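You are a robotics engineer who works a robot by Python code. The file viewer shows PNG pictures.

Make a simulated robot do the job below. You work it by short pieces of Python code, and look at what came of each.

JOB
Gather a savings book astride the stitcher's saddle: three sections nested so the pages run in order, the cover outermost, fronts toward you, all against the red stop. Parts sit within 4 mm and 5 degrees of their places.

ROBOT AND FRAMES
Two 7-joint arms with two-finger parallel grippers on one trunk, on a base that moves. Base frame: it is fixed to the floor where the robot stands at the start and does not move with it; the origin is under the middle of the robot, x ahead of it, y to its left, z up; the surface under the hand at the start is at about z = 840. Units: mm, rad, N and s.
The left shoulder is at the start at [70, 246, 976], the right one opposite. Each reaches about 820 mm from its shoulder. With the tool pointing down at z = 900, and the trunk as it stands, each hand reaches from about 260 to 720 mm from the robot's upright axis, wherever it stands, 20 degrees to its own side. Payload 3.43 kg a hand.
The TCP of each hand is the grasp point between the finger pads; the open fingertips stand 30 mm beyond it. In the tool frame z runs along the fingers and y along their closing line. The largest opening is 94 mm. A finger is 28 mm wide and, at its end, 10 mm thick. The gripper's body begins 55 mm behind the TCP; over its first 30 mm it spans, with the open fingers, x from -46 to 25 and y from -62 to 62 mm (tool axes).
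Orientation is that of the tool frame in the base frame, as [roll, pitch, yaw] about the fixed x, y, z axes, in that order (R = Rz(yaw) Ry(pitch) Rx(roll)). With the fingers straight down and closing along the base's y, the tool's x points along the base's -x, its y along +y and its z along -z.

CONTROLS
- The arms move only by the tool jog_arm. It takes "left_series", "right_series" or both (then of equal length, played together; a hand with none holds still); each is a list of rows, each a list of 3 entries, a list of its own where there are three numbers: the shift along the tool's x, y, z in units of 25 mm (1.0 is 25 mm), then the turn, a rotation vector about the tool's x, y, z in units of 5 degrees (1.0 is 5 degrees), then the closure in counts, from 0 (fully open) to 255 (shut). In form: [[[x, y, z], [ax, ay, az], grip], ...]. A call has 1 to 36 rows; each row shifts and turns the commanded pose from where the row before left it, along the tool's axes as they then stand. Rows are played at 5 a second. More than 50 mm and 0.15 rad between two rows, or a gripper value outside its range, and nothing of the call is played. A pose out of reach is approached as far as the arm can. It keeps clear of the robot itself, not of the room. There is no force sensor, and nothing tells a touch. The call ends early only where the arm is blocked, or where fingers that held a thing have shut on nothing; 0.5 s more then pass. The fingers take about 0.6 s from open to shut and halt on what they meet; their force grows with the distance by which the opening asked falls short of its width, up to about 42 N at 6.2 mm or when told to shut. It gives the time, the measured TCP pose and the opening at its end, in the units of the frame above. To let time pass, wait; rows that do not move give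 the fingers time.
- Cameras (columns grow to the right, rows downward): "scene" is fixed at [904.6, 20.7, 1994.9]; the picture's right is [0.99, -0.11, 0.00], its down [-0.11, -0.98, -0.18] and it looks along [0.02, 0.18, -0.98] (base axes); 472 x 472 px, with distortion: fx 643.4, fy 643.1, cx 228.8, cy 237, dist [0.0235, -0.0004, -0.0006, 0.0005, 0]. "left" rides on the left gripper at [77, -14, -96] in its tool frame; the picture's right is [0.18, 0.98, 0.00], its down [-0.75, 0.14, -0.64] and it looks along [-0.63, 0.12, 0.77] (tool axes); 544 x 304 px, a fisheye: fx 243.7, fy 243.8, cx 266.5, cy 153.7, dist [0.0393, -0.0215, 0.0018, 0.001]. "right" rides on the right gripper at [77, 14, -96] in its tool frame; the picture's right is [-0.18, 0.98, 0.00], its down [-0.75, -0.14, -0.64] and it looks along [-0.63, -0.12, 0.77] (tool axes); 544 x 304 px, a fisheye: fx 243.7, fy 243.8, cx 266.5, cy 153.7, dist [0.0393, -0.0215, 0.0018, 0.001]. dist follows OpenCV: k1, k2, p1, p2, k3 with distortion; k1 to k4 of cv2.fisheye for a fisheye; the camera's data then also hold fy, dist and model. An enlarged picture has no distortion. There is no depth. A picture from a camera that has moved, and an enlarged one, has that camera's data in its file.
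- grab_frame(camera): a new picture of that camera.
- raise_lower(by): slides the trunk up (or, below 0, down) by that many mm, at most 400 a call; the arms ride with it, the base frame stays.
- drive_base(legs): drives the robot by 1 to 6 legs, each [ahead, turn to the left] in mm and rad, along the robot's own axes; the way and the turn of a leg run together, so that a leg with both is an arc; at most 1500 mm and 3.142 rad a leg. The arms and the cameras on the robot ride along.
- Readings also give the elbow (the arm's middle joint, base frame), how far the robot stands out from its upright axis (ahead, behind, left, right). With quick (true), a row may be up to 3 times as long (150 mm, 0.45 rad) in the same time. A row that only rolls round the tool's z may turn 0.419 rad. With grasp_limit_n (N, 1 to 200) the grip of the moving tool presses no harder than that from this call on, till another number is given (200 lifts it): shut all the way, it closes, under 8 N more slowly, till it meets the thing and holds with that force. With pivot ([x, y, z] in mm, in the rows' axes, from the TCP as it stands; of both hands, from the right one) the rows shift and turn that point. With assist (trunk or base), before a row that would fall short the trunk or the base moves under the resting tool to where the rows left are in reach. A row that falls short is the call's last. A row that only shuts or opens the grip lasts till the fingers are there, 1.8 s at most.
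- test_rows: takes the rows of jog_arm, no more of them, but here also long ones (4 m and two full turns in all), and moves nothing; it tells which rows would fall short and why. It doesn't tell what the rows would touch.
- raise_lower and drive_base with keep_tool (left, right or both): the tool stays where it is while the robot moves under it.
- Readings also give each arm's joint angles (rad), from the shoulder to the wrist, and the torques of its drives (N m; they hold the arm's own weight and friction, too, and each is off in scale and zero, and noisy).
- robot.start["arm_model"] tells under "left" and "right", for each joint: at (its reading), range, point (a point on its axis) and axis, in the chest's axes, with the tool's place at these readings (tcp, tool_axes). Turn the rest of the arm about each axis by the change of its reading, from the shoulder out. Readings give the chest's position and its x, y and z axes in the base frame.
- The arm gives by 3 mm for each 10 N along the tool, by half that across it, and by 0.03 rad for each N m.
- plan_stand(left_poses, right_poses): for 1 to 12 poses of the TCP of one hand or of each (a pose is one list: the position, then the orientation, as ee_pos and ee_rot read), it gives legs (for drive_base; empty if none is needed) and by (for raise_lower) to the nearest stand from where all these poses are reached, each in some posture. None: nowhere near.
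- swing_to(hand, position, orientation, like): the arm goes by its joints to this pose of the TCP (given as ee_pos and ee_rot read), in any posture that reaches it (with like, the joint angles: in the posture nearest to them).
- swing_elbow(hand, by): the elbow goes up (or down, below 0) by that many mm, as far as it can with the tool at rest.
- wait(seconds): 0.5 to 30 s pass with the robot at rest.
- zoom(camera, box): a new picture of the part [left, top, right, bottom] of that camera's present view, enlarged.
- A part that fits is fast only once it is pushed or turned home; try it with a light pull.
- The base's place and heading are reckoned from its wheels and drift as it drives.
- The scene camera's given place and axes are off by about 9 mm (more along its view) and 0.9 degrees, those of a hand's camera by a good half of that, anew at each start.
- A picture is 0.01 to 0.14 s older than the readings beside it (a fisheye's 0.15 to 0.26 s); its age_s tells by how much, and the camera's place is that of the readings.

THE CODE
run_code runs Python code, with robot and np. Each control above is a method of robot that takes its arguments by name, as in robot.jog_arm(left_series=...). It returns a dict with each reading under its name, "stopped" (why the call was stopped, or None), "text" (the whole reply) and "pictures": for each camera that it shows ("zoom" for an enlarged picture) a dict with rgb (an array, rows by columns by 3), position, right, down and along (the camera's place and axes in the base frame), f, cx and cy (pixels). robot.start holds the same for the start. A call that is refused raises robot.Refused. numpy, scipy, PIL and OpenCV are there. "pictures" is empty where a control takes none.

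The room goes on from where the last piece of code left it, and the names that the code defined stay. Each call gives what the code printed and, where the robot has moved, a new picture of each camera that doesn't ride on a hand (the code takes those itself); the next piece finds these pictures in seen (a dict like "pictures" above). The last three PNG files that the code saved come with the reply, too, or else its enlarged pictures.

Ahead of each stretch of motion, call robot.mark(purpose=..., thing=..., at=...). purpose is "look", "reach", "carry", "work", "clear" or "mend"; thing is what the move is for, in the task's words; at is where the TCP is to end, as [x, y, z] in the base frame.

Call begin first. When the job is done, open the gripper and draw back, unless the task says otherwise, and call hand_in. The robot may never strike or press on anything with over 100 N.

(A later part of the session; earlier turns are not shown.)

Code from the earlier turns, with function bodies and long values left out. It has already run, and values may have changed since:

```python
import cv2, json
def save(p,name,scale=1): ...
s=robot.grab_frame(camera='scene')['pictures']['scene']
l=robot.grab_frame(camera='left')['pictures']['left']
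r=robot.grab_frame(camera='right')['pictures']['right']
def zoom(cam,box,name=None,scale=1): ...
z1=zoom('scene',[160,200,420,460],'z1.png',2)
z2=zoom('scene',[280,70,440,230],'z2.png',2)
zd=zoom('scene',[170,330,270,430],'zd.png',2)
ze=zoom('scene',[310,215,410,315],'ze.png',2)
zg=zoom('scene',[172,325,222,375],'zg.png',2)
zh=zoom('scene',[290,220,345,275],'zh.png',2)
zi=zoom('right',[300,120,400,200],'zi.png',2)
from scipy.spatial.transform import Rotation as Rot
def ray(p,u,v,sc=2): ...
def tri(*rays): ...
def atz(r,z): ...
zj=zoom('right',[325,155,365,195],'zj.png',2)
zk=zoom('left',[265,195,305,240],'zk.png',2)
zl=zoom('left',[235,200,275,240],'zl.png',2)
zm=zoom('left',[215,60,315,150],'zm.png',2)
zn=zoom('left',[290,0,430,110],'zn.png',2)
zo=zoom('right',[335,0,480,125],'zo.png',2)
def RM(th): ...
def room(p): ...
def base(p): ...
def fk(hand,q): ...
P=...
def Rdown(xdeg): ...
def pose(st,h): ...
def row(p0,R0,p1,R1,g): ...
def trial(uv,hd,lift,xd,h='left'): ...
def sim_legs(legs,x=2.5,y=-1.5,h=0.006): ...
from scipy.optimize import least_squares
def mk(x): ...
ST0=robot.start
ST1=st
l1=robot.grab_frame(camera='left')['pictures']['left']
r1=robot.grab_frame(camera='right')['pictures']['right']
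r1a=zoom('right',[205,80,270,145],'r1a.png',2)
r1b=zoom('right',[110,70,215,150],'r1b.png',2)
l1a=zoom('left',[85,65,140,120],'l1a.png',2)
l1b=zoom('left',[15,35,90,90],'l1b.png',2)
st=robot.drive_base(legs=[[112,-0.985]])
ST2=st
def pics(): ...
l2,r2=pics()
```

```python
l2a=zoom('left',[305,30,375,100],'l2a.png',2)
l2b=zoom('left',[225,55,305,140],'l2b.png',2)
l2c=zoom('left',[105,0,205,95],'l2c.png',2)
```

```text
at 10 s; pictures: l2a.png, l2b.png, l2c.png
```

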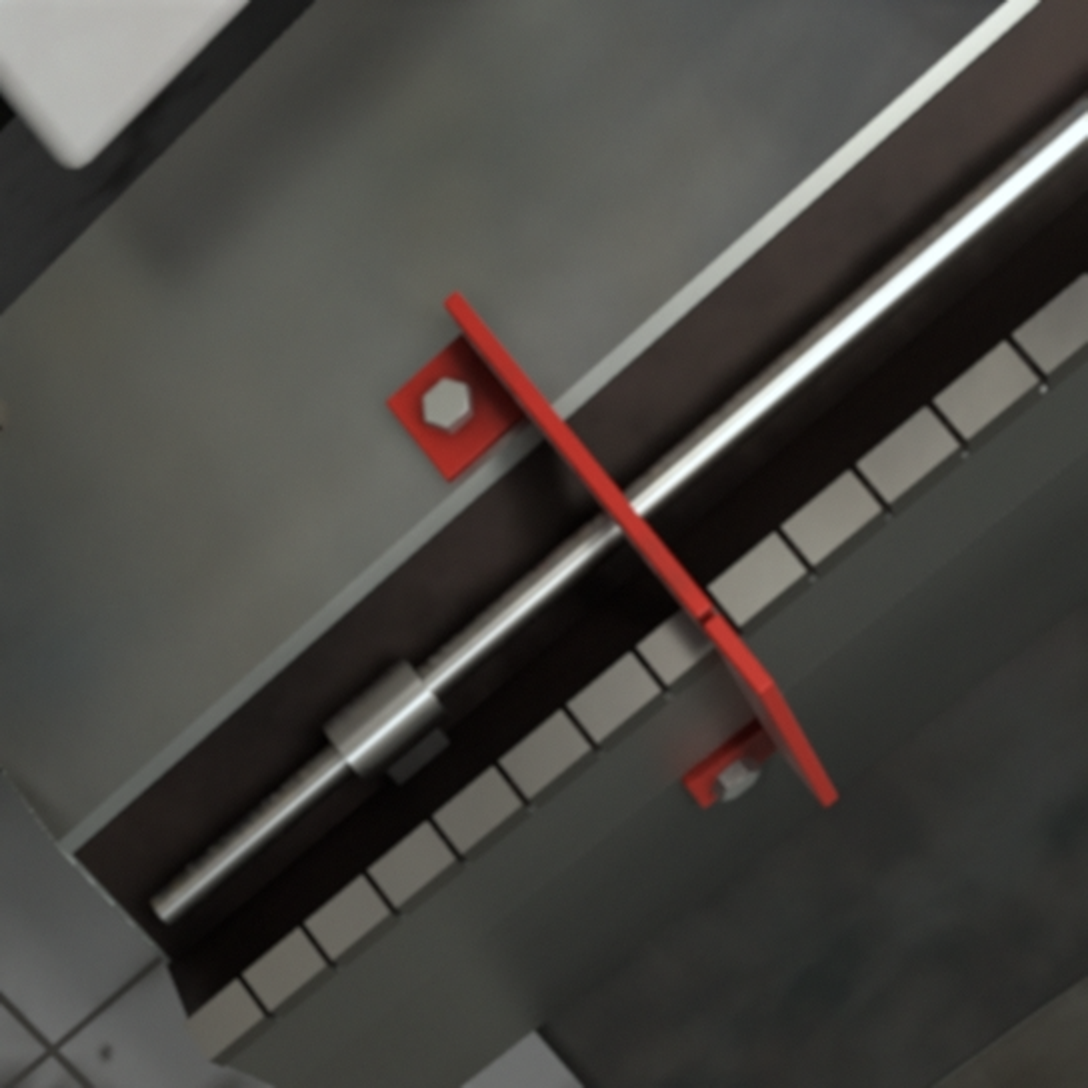

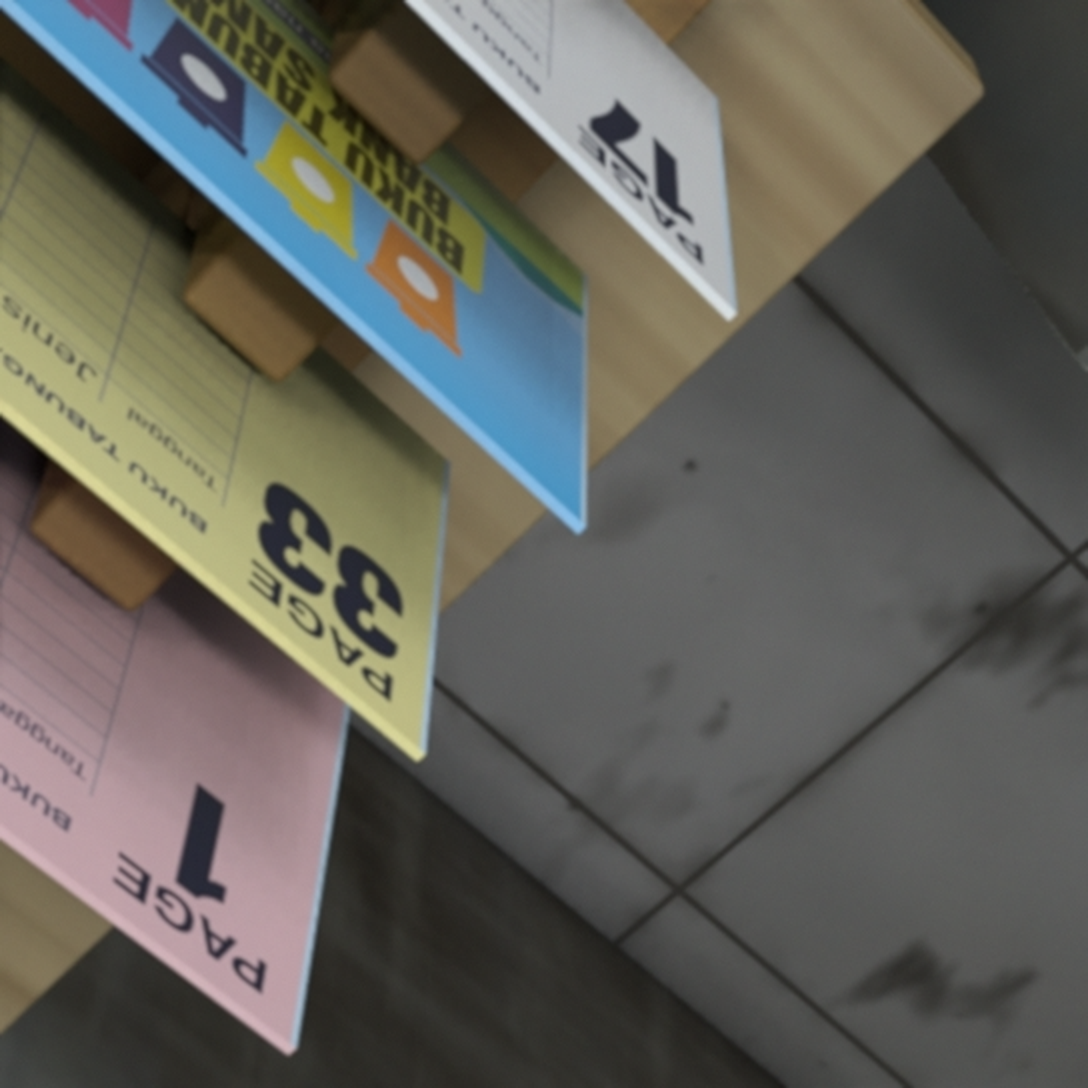

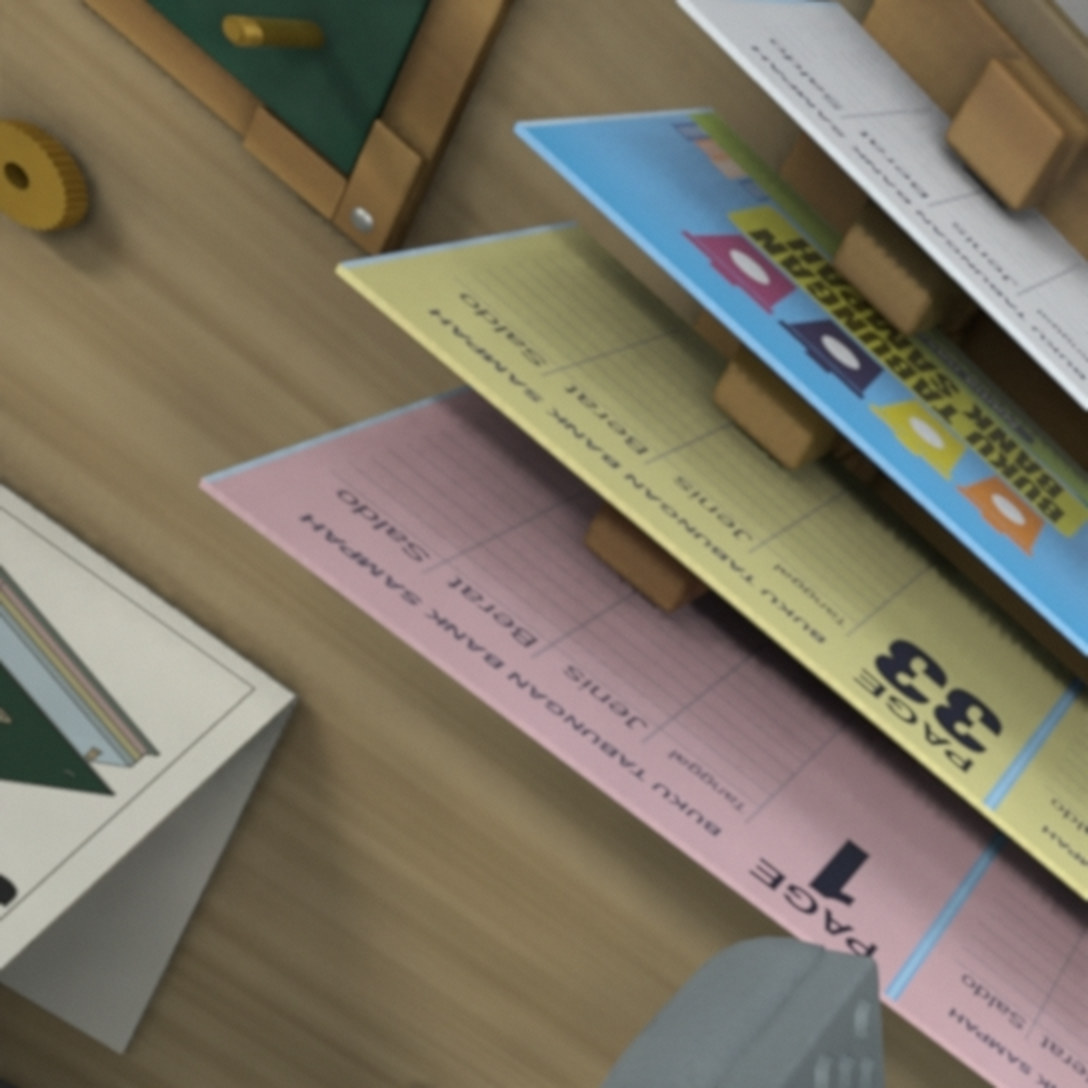

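```python
r2a=zoom('right',[415,5,478,115],'r2a.png',2)
r2b=zoom('right',[295,0,345,40],'r2b.png',2)
s2a=zoom('scene',[205,165,285,245],'s2a.png',2)
```

```text
at 10 s; pictures: r2a.png, r2b.png, s2a.png
```

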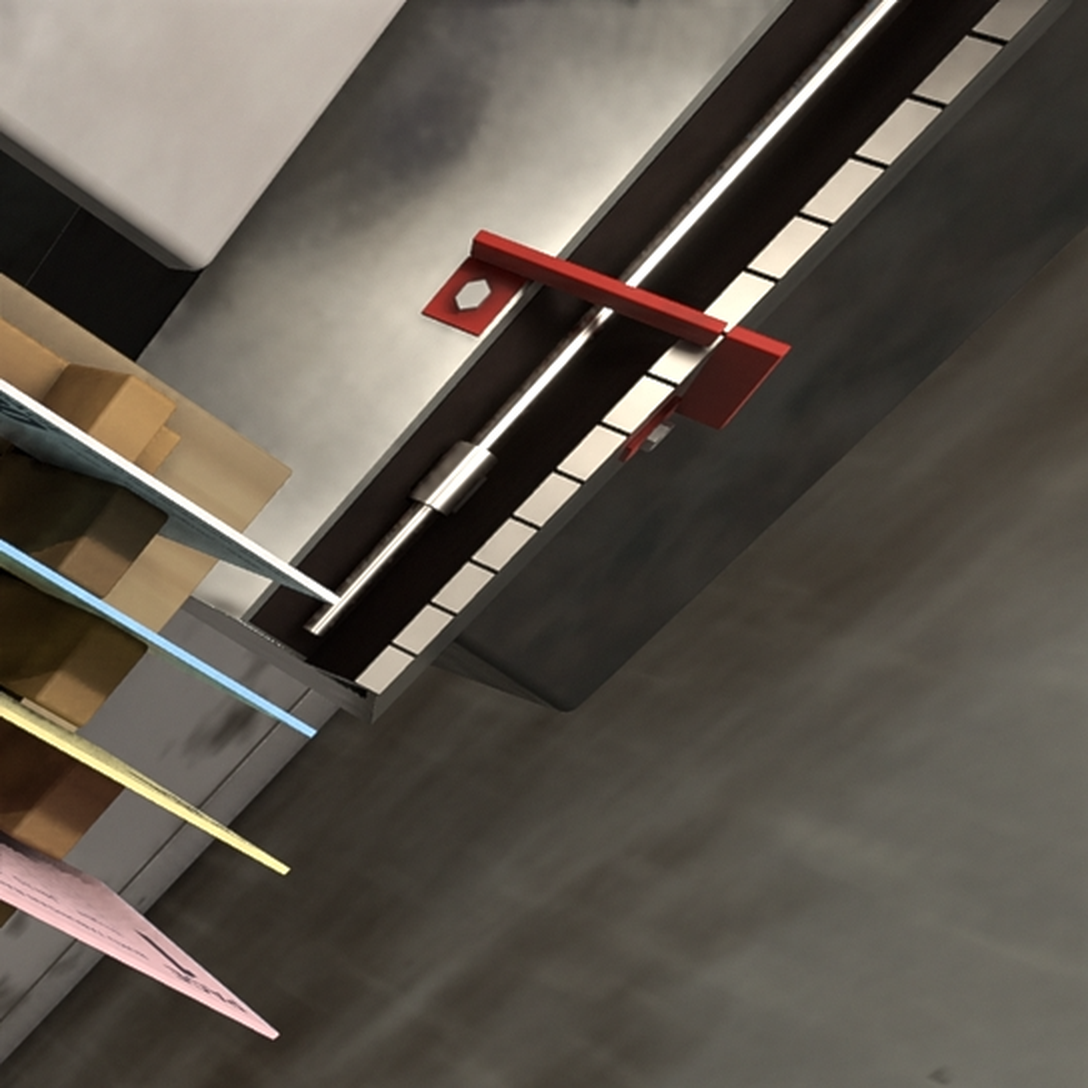

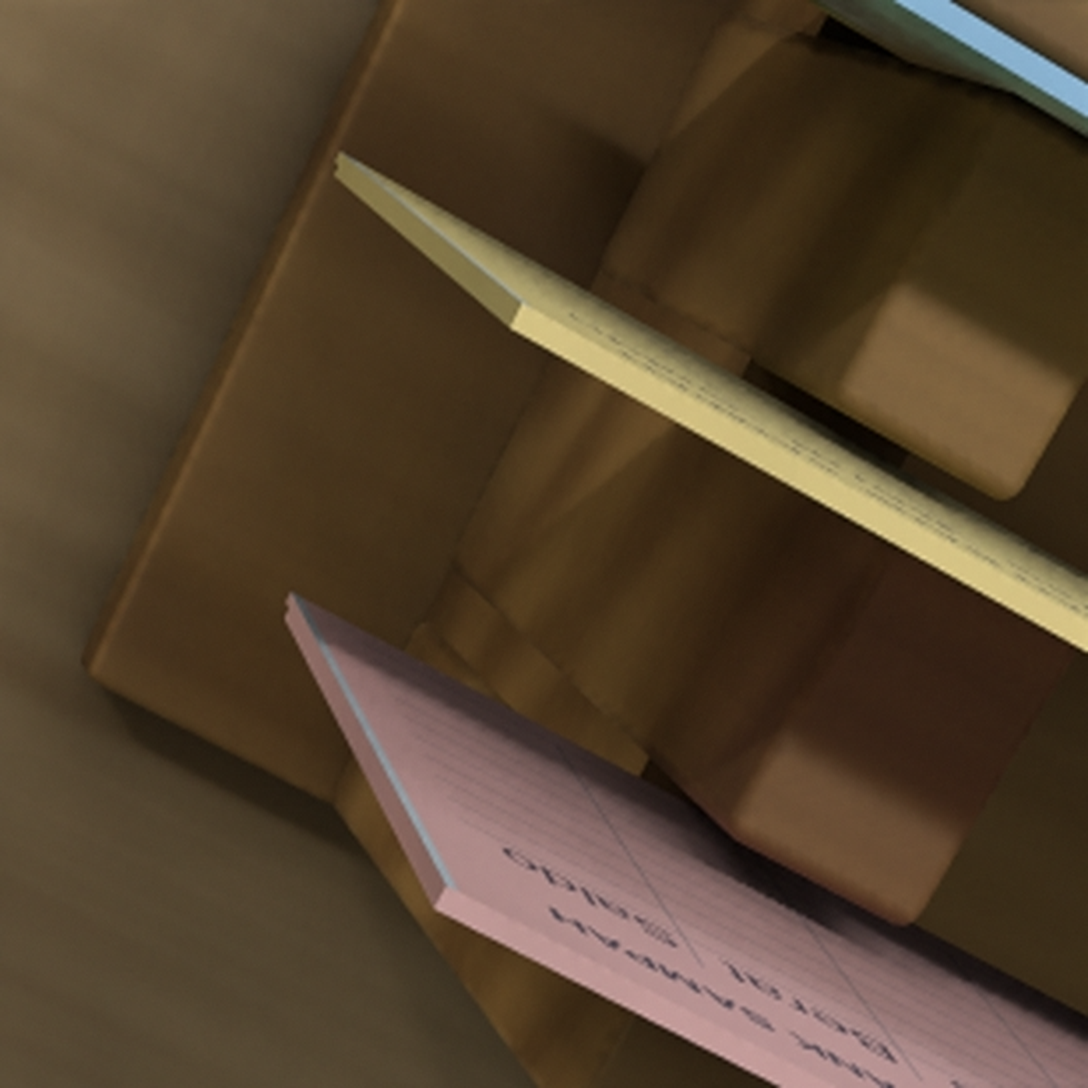

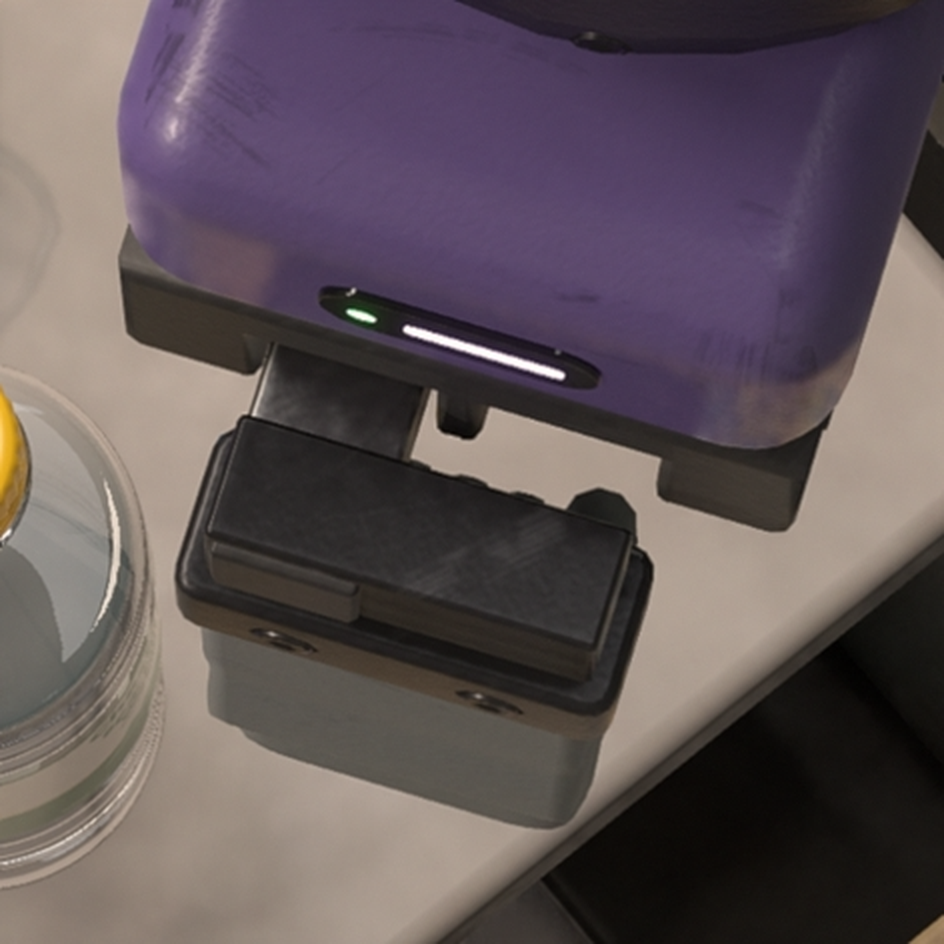

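```python
OBS=[]   # (point, view id, cam, stand, pic, u, v, sigma px)
def add(view,cam,stand,p,d,sig=1.5,sc=2):
    for n,(u,v) in d.items():
        o,dr=ray(p,u,v,sc);Rc=camR(p);OBS.append(dict(n=n,view=view,cam=cam,stand=stand,o=o,Rc=Rc,dc=Rc.T@dr,sig=max(sig/(p['f']*sc),1.5e-4)))
def camR(p):
    M=np.stack([p['right'],p['down'],p['along']],1);U,_,V=np.linalg.svd(M);return U@V
add('S','scene',2,zg,dict(wN=(117,620)));add('S','scene',2,zh,dict(wF=(790.5,145.5)))
add('S','scene',2,zd,dict(bN=(179,468.5),yN=(291.5,693),pN=(494.5,903.5),yNb=(311,610),pNb=(480,780)))
add('S','scene',2,ze,dict(bF=(414.5,269),yF=(597,426),pF=(873,561.5)))
add('S','scene',2,z2,dict(bolt=(254,502),sN=(184,507),sA=(421,263),sF=(567,199),br=(255,545),c0=(678,662),c1=(708,640),fp=(888,502)))
add('S','scene',2,z1,dict(ts=(146,916)));add('S','scene',2,s,dict(ts2=(299,773)))
add('L2','left',2,l2b,dict(wF=(733.5,318),bF=(582.5,531),yF=(423,757.5),pF=(294.5,1051),wFb=(718,99)))
add('L2','left',2,l2c,dict(bN=(516,127),yN=(337,267),pN=(202,483),yNb=(574,223),bNb=(709,108),ts=(362,218)))
add('L2','left',2,l2a,dict(bolt=(446,403),sN=(451,297),sA=(766,688),sF=(832,802),br=(387,404),pt=(58,843),c0=(181,1023),c1=(213,1060)))
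add('R2','right',2,r2a,dict(bF=(315,734),yF=(289,871),pF=(278,1036),bolt=(472,294),sN=(480,236),sA=(787,350),sF=(725,424),br=(422,313),c0=(356,682),c1=(377,694)))
add('R2','right',2,r2b,dict(yN=(516.5,314),pN=(441.5,896.5),yNb=(341,151),pNb=(292,593)))
add('R1','right',1,r1b,dict(wF=(750,564),bF=(583,642),yF=(396,730),pF=(205,866),wFb=(857,401)))
add('R1','right',1,r1a,dict(bolt=(712,346),sN=(756,254),sA=(829,824),sF=(922,914),br=(665,302),pt=(136,527),c0=(162,797),c1=(169,849),fp=(421,968),scr=(298,46)))
add('L1','left',1,l1b,dict(wF=(620,706),bF=(410,707),yF=(160,708),wFb=(850,642)))
add('L1','left',1,l1a,dict(sN=(777,429),sA=(691,872),br=(723,445),pt=(215,469),c0=(159,685),c1=(149,727),scr=(491,147)))
add('L0','left',0,zk,dict(bolt=(428,358),sN=(461,295),sA=(617,851),br=(376,308)))
add('L0','left',0,zl,dict(pt=(440,515),scr=(517,39),wFb=(85,585)))
add('L0','left',0,zn,dict(b1=(137,550),b2=(327,500),b3=(584,434),t1=(12,453),t2=(368,286)));add('L0','left',0,zm,dict(t3=(478,390),t4=(1005,179)))
add('R0','right',0,zo,dict(b1=(342,397),b2=(530,279),b3=(835,98),t1=(185,372),t2=(478,103),t3=(79,752),t4=(293,587)))
add('R0','right',0,zj,dict(yNb=(371,667),bNb=(545,346)));add('R0','right',0,zi,dict(ts2=(351,228)))
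EXTRA=[lambda P:[P[k][2]/2 for k in ('t1','t2','t3','t4')],
       lambda P:[(P[c+'N'][2]-P[c+'F'][2])/0.3 for c in 'wbyp'],
       lambda P:[(np.linalg.norm(P[c+'N']-P[c+'F'])-np.linalg.norm(P['yN']-P['yF']))/0.5 for c in 'wp']]
STP={0:np.array([2.5,-1.5,0]),1:np.array([319.2,178.6,0]),2:np.array([424.5,189.1,0])}
def rv(v): return cv2.Rodrigues(np.asarray(v,float))[0]
def corr(o,Rc,m,sv=None,stand=2,vw=None):
    o=o+Rc@m[:3];Rc=Rc@rv(m[3:]/1000)
    if vw is not None: o=o+vw[:3];Rc=rv(vw[3:]/1000)@Rc
    if sv is not None:
        Q=rv([0,0,sv[2]/1000]);o=Q@(o-STP[stand])+STP[stand]+[sv[0],sv[1],0];Rc=Q@Rc
    return o,Rc
def BA(vs=(0.4,0.6),show=True):
    global P,M,VW,SV,COV
    names=sorted({o['n'] for o in OBS});names=[n for n in names if len({o['view'] for o in OBS if o['n']==n})>1 or n=='wN']
    ob=[o for o in OBS if o['n'] in names];views=sorted({o['view'] for o in ob}-{'S'})
    X0=[]
    for n in names:
        rs=[(o['o'],o['Rc']@o['dc']) for o in ob if o['n']==n]
        X0.append(tri(*rs)[0] if len(rs)>1 else atz(rs[0],965))
    def unpack(x):
        M=dict(left=x[:6],right=x[6:12],scene=x[12:18]);SV={0:x[18:21],1:x[21:24],2:None}
        VW={v:x[24+6*i:30+6*i] for i,v in enumerate(views)};k=24+6*len(views)
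        return M,SV,VW,{n:x[k+3*i:k+3*i+3] for i,n in enumerate(names)}
    def res(x):
        M,SV,VW,P=unpack(x);r=[];C={}
        for o in ob:
            if o['view'] not in C: C[o['view']]=corr(o['o'],o['Rc'],M[o['cam']],SV[o['stand']],o['stand'],VW.get(o['view']))
            oo,Rc=C[o['view']];d=Rc.T@(P[o['n']]-oo);d/=np.linalg.norm(d);r+=list((d-o['dc'])/o['sig'])
        for c in ('left','right'): r+=list(M[c]/[3,3,3,6,6,6])
        r+=list(M['scene']/[6,6,10,11,11,11])
        for k in (0,1): r+=list(SV[k]/[10,10,20])
        for v in VW.values(): r+=list(v/([vs[0]]*3+[vs[1]]*3))
        for e in EXTRA: r+=list(e(P))
        for e in EXTRAM: r+=list(e(M))
        return np.array(r)
    sol=least_squares(res,np.r_[np.zeros(24+6*len(views)),np.ravel(X0)],method='lm')
    M,SV,VW,P=unpack(sol.x);sd=unpack(np.sqrt(np.diag(np.linalg.inv(sol.jac.T@sol.jac))))
    e=np.linalg.norm(sol.fun[:3*len(ob)].reshape(-1,3),axis=1)
    print('rms',np.sqrt((e**2).mean()),[(o['view'],o['n'],round(x,1)) for o,x in zip(ob,e) if x>2.5])
    if show:
        for c in M: print(c,M[c],sd[0][c])
        print(SV);print(VW)
        for n in names: print(n,room(P[n]),sd[3][n])
EXTRAM=[]
BA()
for stt,p,h in ((ST0,l,'left'),(ST1,l1,'left'),(ST2,l2,'left'),(ST0,r,'right'),(ST1,r1,'right'),(ST2,r2,'right')):
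    pp,R=pose(stt,h);print(h,R.T@(p['position']-pp),Rot.from_matrix(R.T@camR(p)).as_rotvec()*1000)
```

```text
rms 0.6130586001157377 []
left [-4.   0.3  6.7  8.6  8.2  8.6] [2.2 2.1 2.1 1.6 2.6 2.9]
right [-1.8  2.7 -4.1 -2.5  4.6  3. ] [2.2 2.1 2.1 1.4 2.7 3. ]
scene [ -9.1 -21.   13.2 -18.5  -7.4 -11.2] [2.5 2.3 3.3 1.2 2.1 3.7]
{0: array([ 5.9,  3.4, 12.9]), 1: array([ 0.6,  6.1, 10.4]), 2: None}
{'L0': array([ 0.1,  0. , -0. ,  0. , -0.1,  0.1]), 'L1': array([-0.2, -0.1, -0.2,  0.1,  0.6, -0.3]), 'L2': array([ 0.1, -0.2,  0.1, -0.3, -0.1,  0.2]), 'R0': array([-0.1, -0. , -0.1, -0. ,  0.2, -0.1]), 'R1': array([ 0.2,  0.1,  0.2,  0.2, -0.4,  0.2]), 'R2': array([-0.1,  0.1, -0. ,  0.3,  0.2, -0.1])}
b1 [759.3  66.9 164. ] [ 4.4  4.4 10.7]
b2 [763.8 200.7 219.9] [ 4.5  5.4 10.6]
b3 [755.  336.3 332.7] [ 4.6  6.6 10. ]
bF [1016.4 -448.4 1015.5] [2.4 2.4 2.9]
bN [ 695.3 -452.3 1015.5] [2.1 2.1 2.9]
bNb [ 695.5 -448.   903.7] [2.2 2.1 3.1]
bolt [1149.  -273.5  747. ] [2.8 2.8 3.9]
br [1143.8 -283.5  733.9] [2.8 2.8 3.9]
c0 [1207.7 -406.3  796.1] [2.9 2.9 3.7]
c1 [1217.  -406.4  803.3] [3.  2.9 3.7]
fp [1350.  -403.5  669.4] [3.6 3.3 4.6]
pF [1021.2 -523.6 1095.5] [2.5 2.4 2.7]
pN [ 700.2 -527.5 1095.5] [2.1 2.1 2.7]
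pNb [ 700.4 -520.6  983.5] [2.2 2.1 3.2]
pt [1166.8 -406.4  751.4] [2.8 2.8 3.8]
sA [1214.8 -258.8  835.2] [2.9 3.  3.5]
sF [1300.9 -257.7  749. ] [3.3 3.3 4.1]
sN [1129.6 -259.5  748.2] [2.8 2.8 3.8]
scr [1095.5 -358.1  680. ] [2.8 2.6 4.2]
t1 [687.2   2.2  -0. ] [4.3 3.2 2. ]
t2 [682.8 307.4  -0.2] [4.7 3.8 2. ]
t3 [ 986.1 -298.6    0.2] [4.4 2.7 2. ]
t4 [982.    5.    0.1] [4.6 2.9 2. ]
ts [ 623.4 -557.8  858.9] [2.4 2.5 4.4]
ts2 [ 621.9 -420.3  860.1] [2.6 2.2 3.7]
wF [1020.  -412.2  975.6] [2.4 2.4 3.1]
wFb [1020.2 -408.3  862. ] [2.5 2.4 3.3]
wN [ 699.  -416.2  975.6] [2.2 2.1 3.1]
yF [1012.8 -484.6 1055.6] [2.4 2.4 2.8]
yN [ 691.7 -488.5 1055.6] [2.1 2.1 2.8]
yNb [ 692.2 -484.5  943.1] [2.2 2.1 2.9]
left [ 76.3 -15.6 -94.2] [-579.8 -483.4 1324.3]
left [ 77.3 -14.8 -96.3] [-581.6 -483.  1322.6]
left [ 76.8 -14.  -96.3] [-580.5 -483.5 1328.5]
right [ 77.8  14.  -97.8] [-505.1 -608.2 1675.1]
right [ 77.3  14.1 -96.1] [-507.3 -609.6 1675.3]
right [ 76.9  14.7 -96.2] [-504.8 -608.4 1675.8]
at 10 s; pictures: none, as the robot has not moved
```

```python
f2a=zoom('left',[140,72,205,142],'f2a.png',2)
f2b=zoom('left',[320,100,385,170],'f2b.png',2)
W2=st['left_width']
d=P['yF']-P['yN'];TH=np.arctan2(d[1],d[0]);print(np.degrees(TH))
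from scipy.interpolate import PchipInterpolator
CMD={h:list(pose(ST2,h)) for h in ('left','right')};GR={'left':0,'right':0}
LOG=[]
def G(w): return 255*(1-w/94)
def path(h,wps,step=35,rstep=0.11,n=None,g=None,ease=True):
    p0,R0=CMD[h];ps=[p0]+[np.array(w[0],float) for w in wps];Rs=[R0]
    for w in wps: Rs.append(Rs[-1] if w[1] is None else w[1])
    rvs=[Rot.from_matrix(R@R0.T).as_rotvec() for R in Rs]
    c=np.r_[0,np.cumsum([max(np.linalg.norm(ps[i+1]-ps[i])/step,np.linalg.norm(rvs[i+1]-rvs[i])/rstep,1e-3) for i in range(len(wps))])]
    f=PchipInterpolator(c,np.c_[np.array(ps),np.array(rvs)])
    if n is None: n=int(np.ceil(c[-1]*1.05))+(1 if ease and c[-1]>1 else 0)
    w=np.ones(n)
    if ease and n>=3: w[0]=w[-1]=0.45
    t=np.cumsum(w)/w.sum();out=[]
    for k in range(n):
        x=f(t[k]*c[-1]);out.append((x[:3],rv(x[3:])@R0,GR[h] if g is None else GR[h]+(g-GR[h])*min(1,(k+1)/max(1,min(n,4)))))
    return out
def torows(h,pl):
    p,R=CMD[h];rows=[]
    for p1,R1,g in pl: rows.append(row(p,R,p1,R1,round(g)));p,R=p1,R1
    return rows
def rep(h='left'):
    p,R=pose(st,h);print(h,'t',st['time'],'room',room(p),'err',room(p-CMD[h][0]),'rot err mrad',room(Rot.from_matrix(R@CMD[h][1].T).as_rotvec()*1000),'w',st[h+'_width'],'q',st[h+'_joint angles'],'chest z',st['chest position'][2])
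def run(test=False,**kw):
    global st
    pls={h:kw.pop(h) for h in ('left','right') if h in kw}
    a={h+'_series':torows(h,pl) for h,pl in pls.items()}
    t=robot.test_rows(**a)['text']
    if test or 'every row is in reach' not in t: print('TEST',len(list(pls.values())[0]),t);return False
    st=robot.jog_arm(**a,**kw)
    for h,pl in pls.items(): CMD[h]=[pl[-1][0],pl[-1][1]];GR[h]=round(pl[-1][2]);rep(h)
    LOG.append((st,{h:list(CMD[h]) for h in CMD}))
    if st['stopped']: print('STOPPED',st['stopped']);return False
    return True
def mark(pu,th,at): robot.mark(purpose=pu,thing=th,at=[float(v) for v in at])
RR=Rdown(np.degrees(TH)+180)
mid=(P['yN']+P['yF'])/2
mark('reach','the innermost section (page 33)',mid+[0,0,20])
run(left=path('left',[(mid+[0,0,85],RR)],g=G(26)))
l3,r3=pics();save(l3,'l.png',2)
save(f2a,'f2a.png',2);save(f2b,'f2b.png',2)
```

```text
33.701741190330466
left t 13.1 room [ 849.  -498.  1141.5] err [ 2.8 -1.   0.9] rot err mrad [ 2.6  1.  -2.6] w 25.8 q [2.569, -0.185, 0.244, 1.206, 0.494, -1.6, 1.749] chest z 1155.7
at 13 s; pictures: scene, l.png, f2a.png, f2b.png
```

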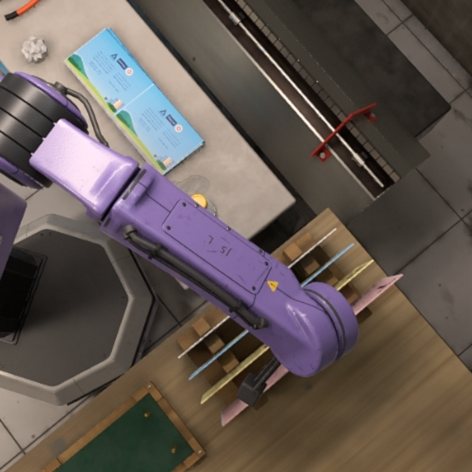

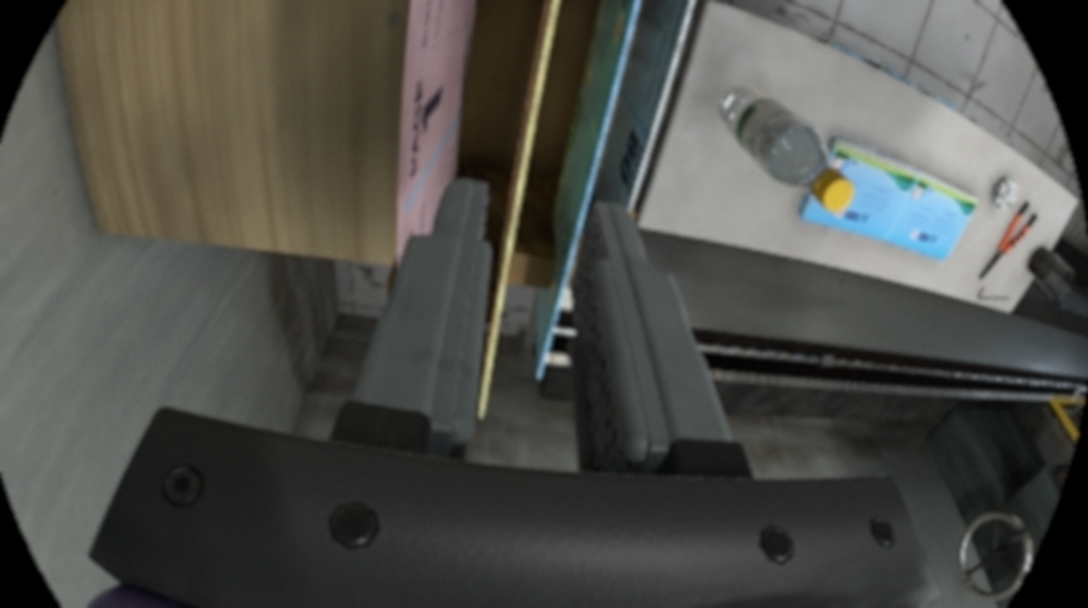

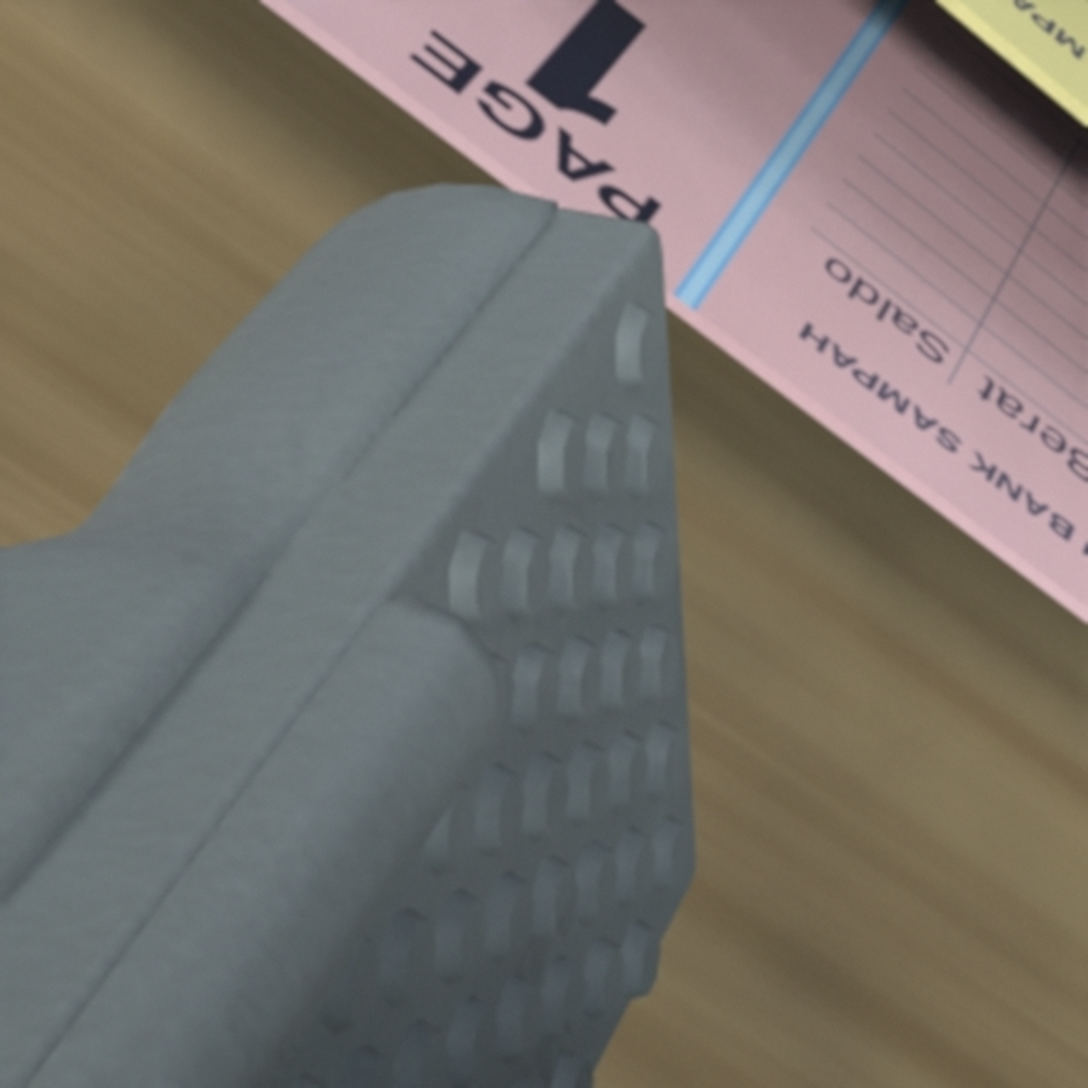

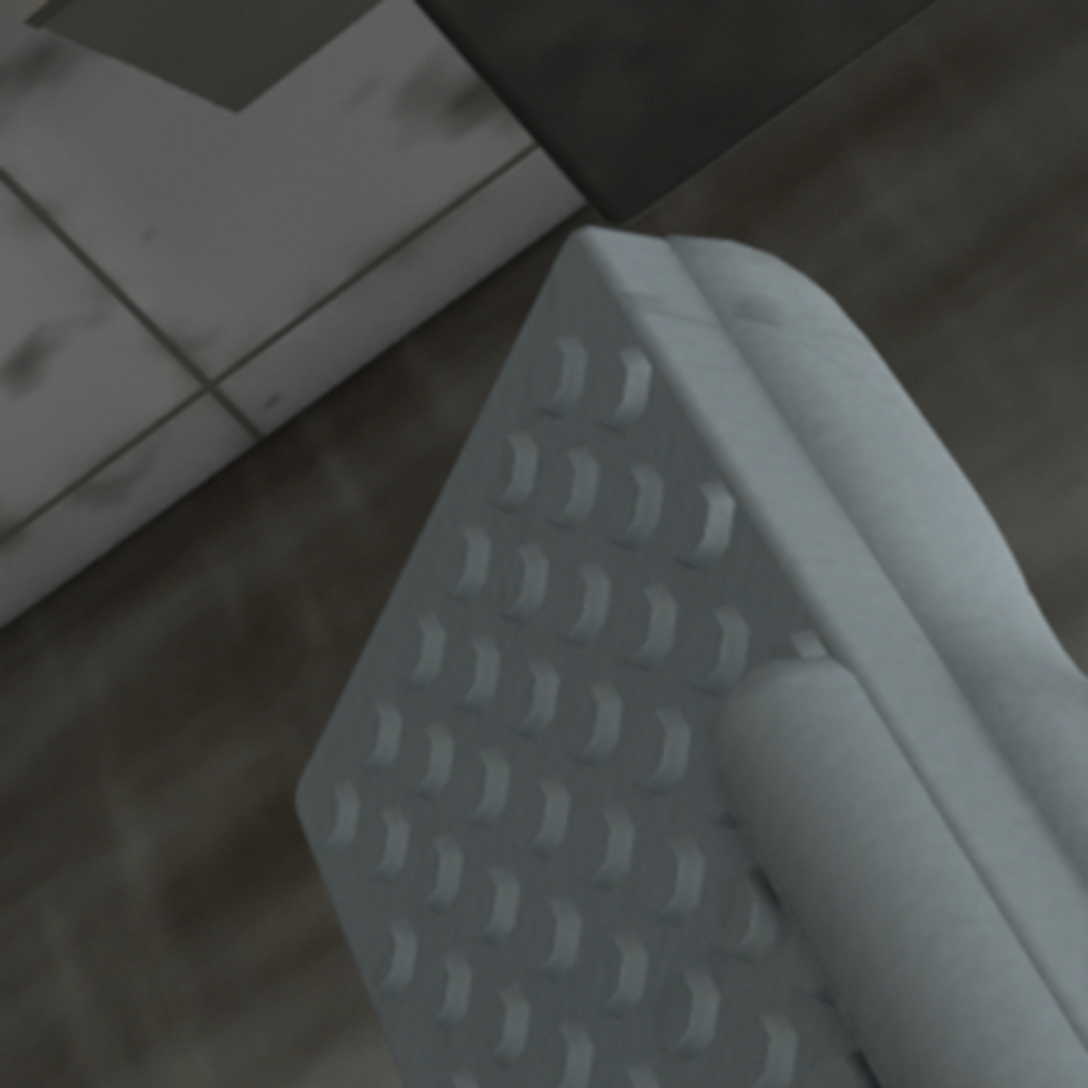

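```python
ST3=st
f3a=zoom('left',[215,75,285,145],'f3a.png',2)
f3b=zoom('left',[270,90,340,160],'f3b.png',2)
l3a=zoom('left',[225,140,300,215],'l3a.png',2)
```

```text
at 13 s; pictures: f3a.png, f3b.png, l3a.png
```

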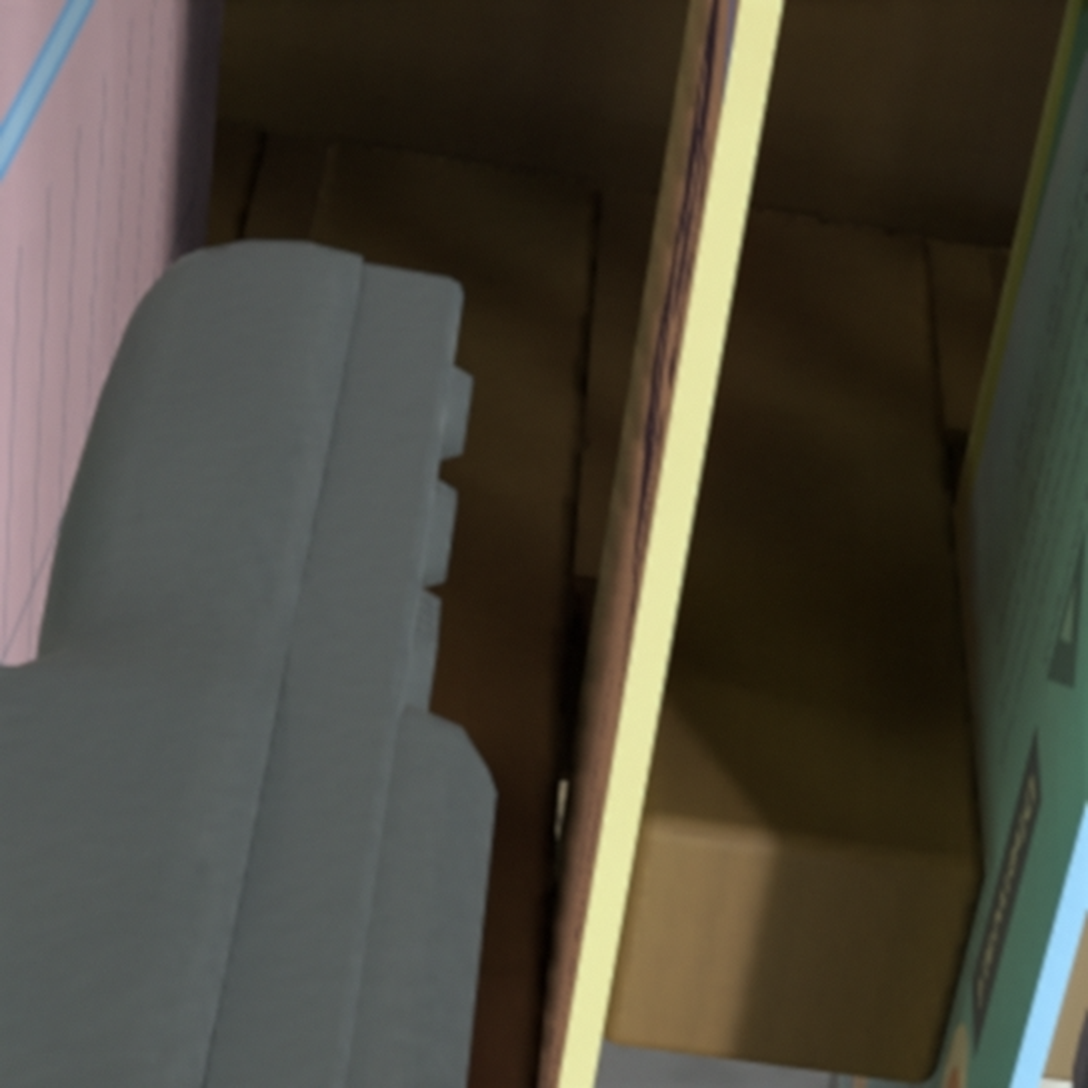

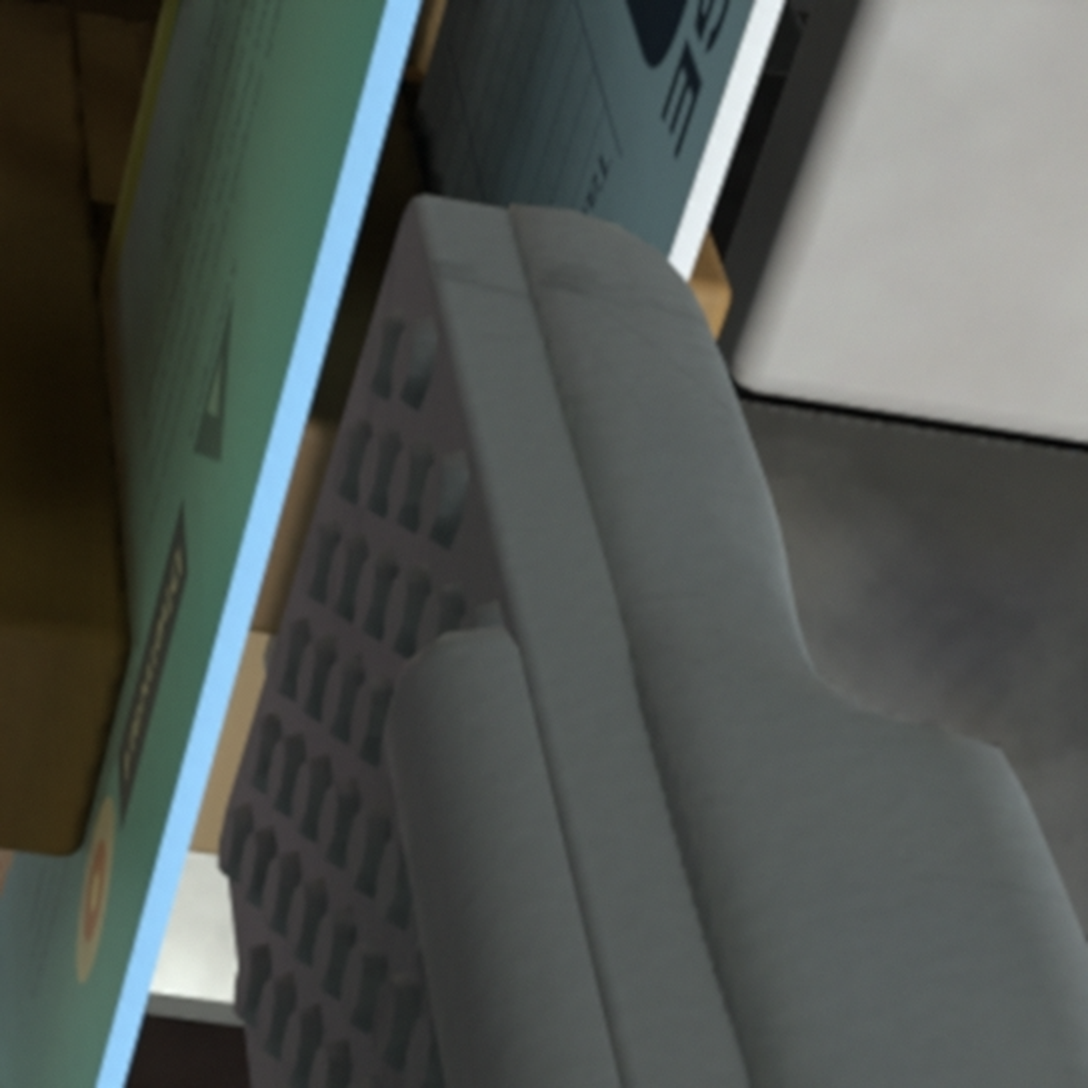

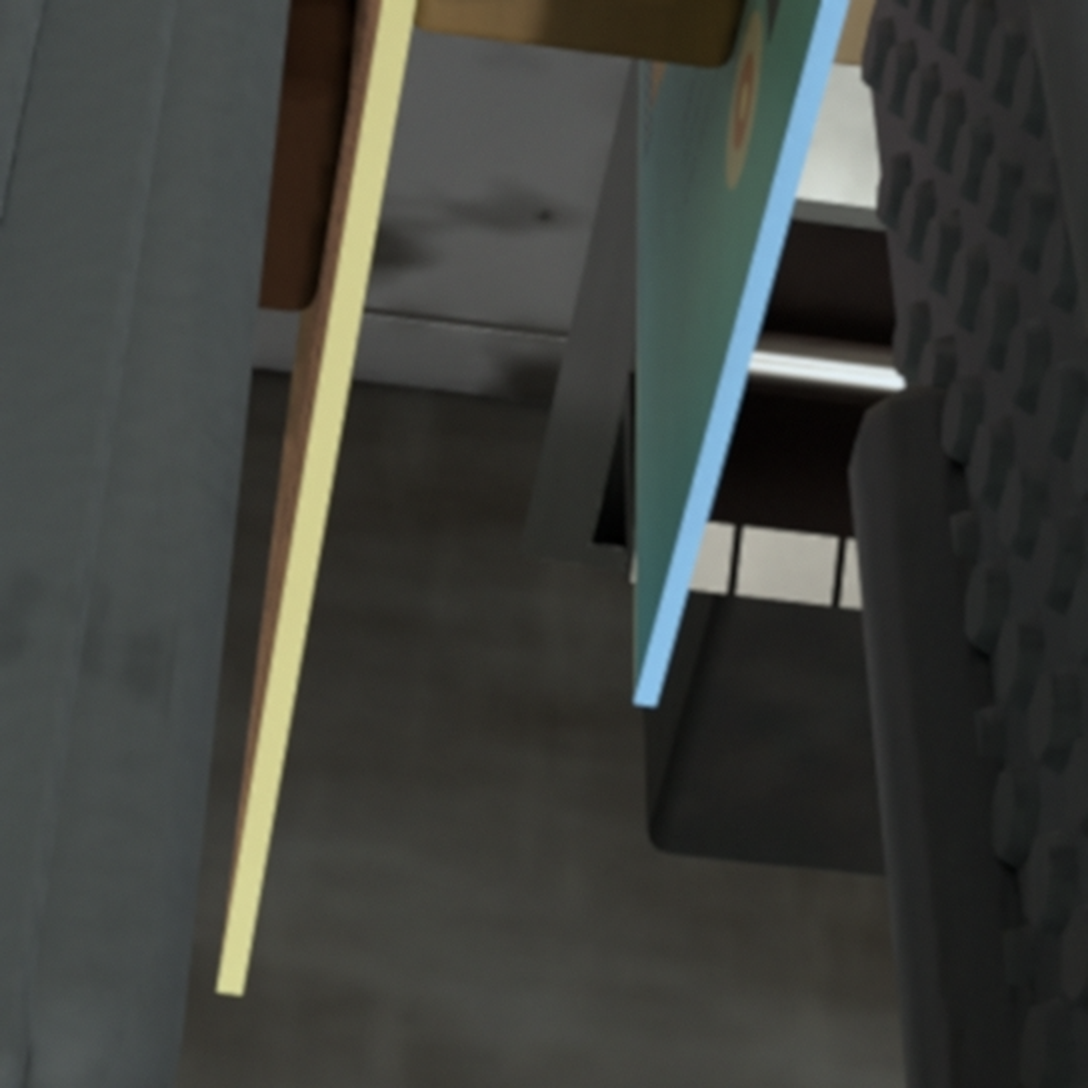

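```python
l3b=zoom('left',[345,30,455,135],'l3b.png',2)
l3c=zoom('left',[150,105,215,170],'l3c.png',2)
save(r3,'r.png',2)
```

```text
at 13 s; pictures: l3b.png, l3c.png, r.png
```

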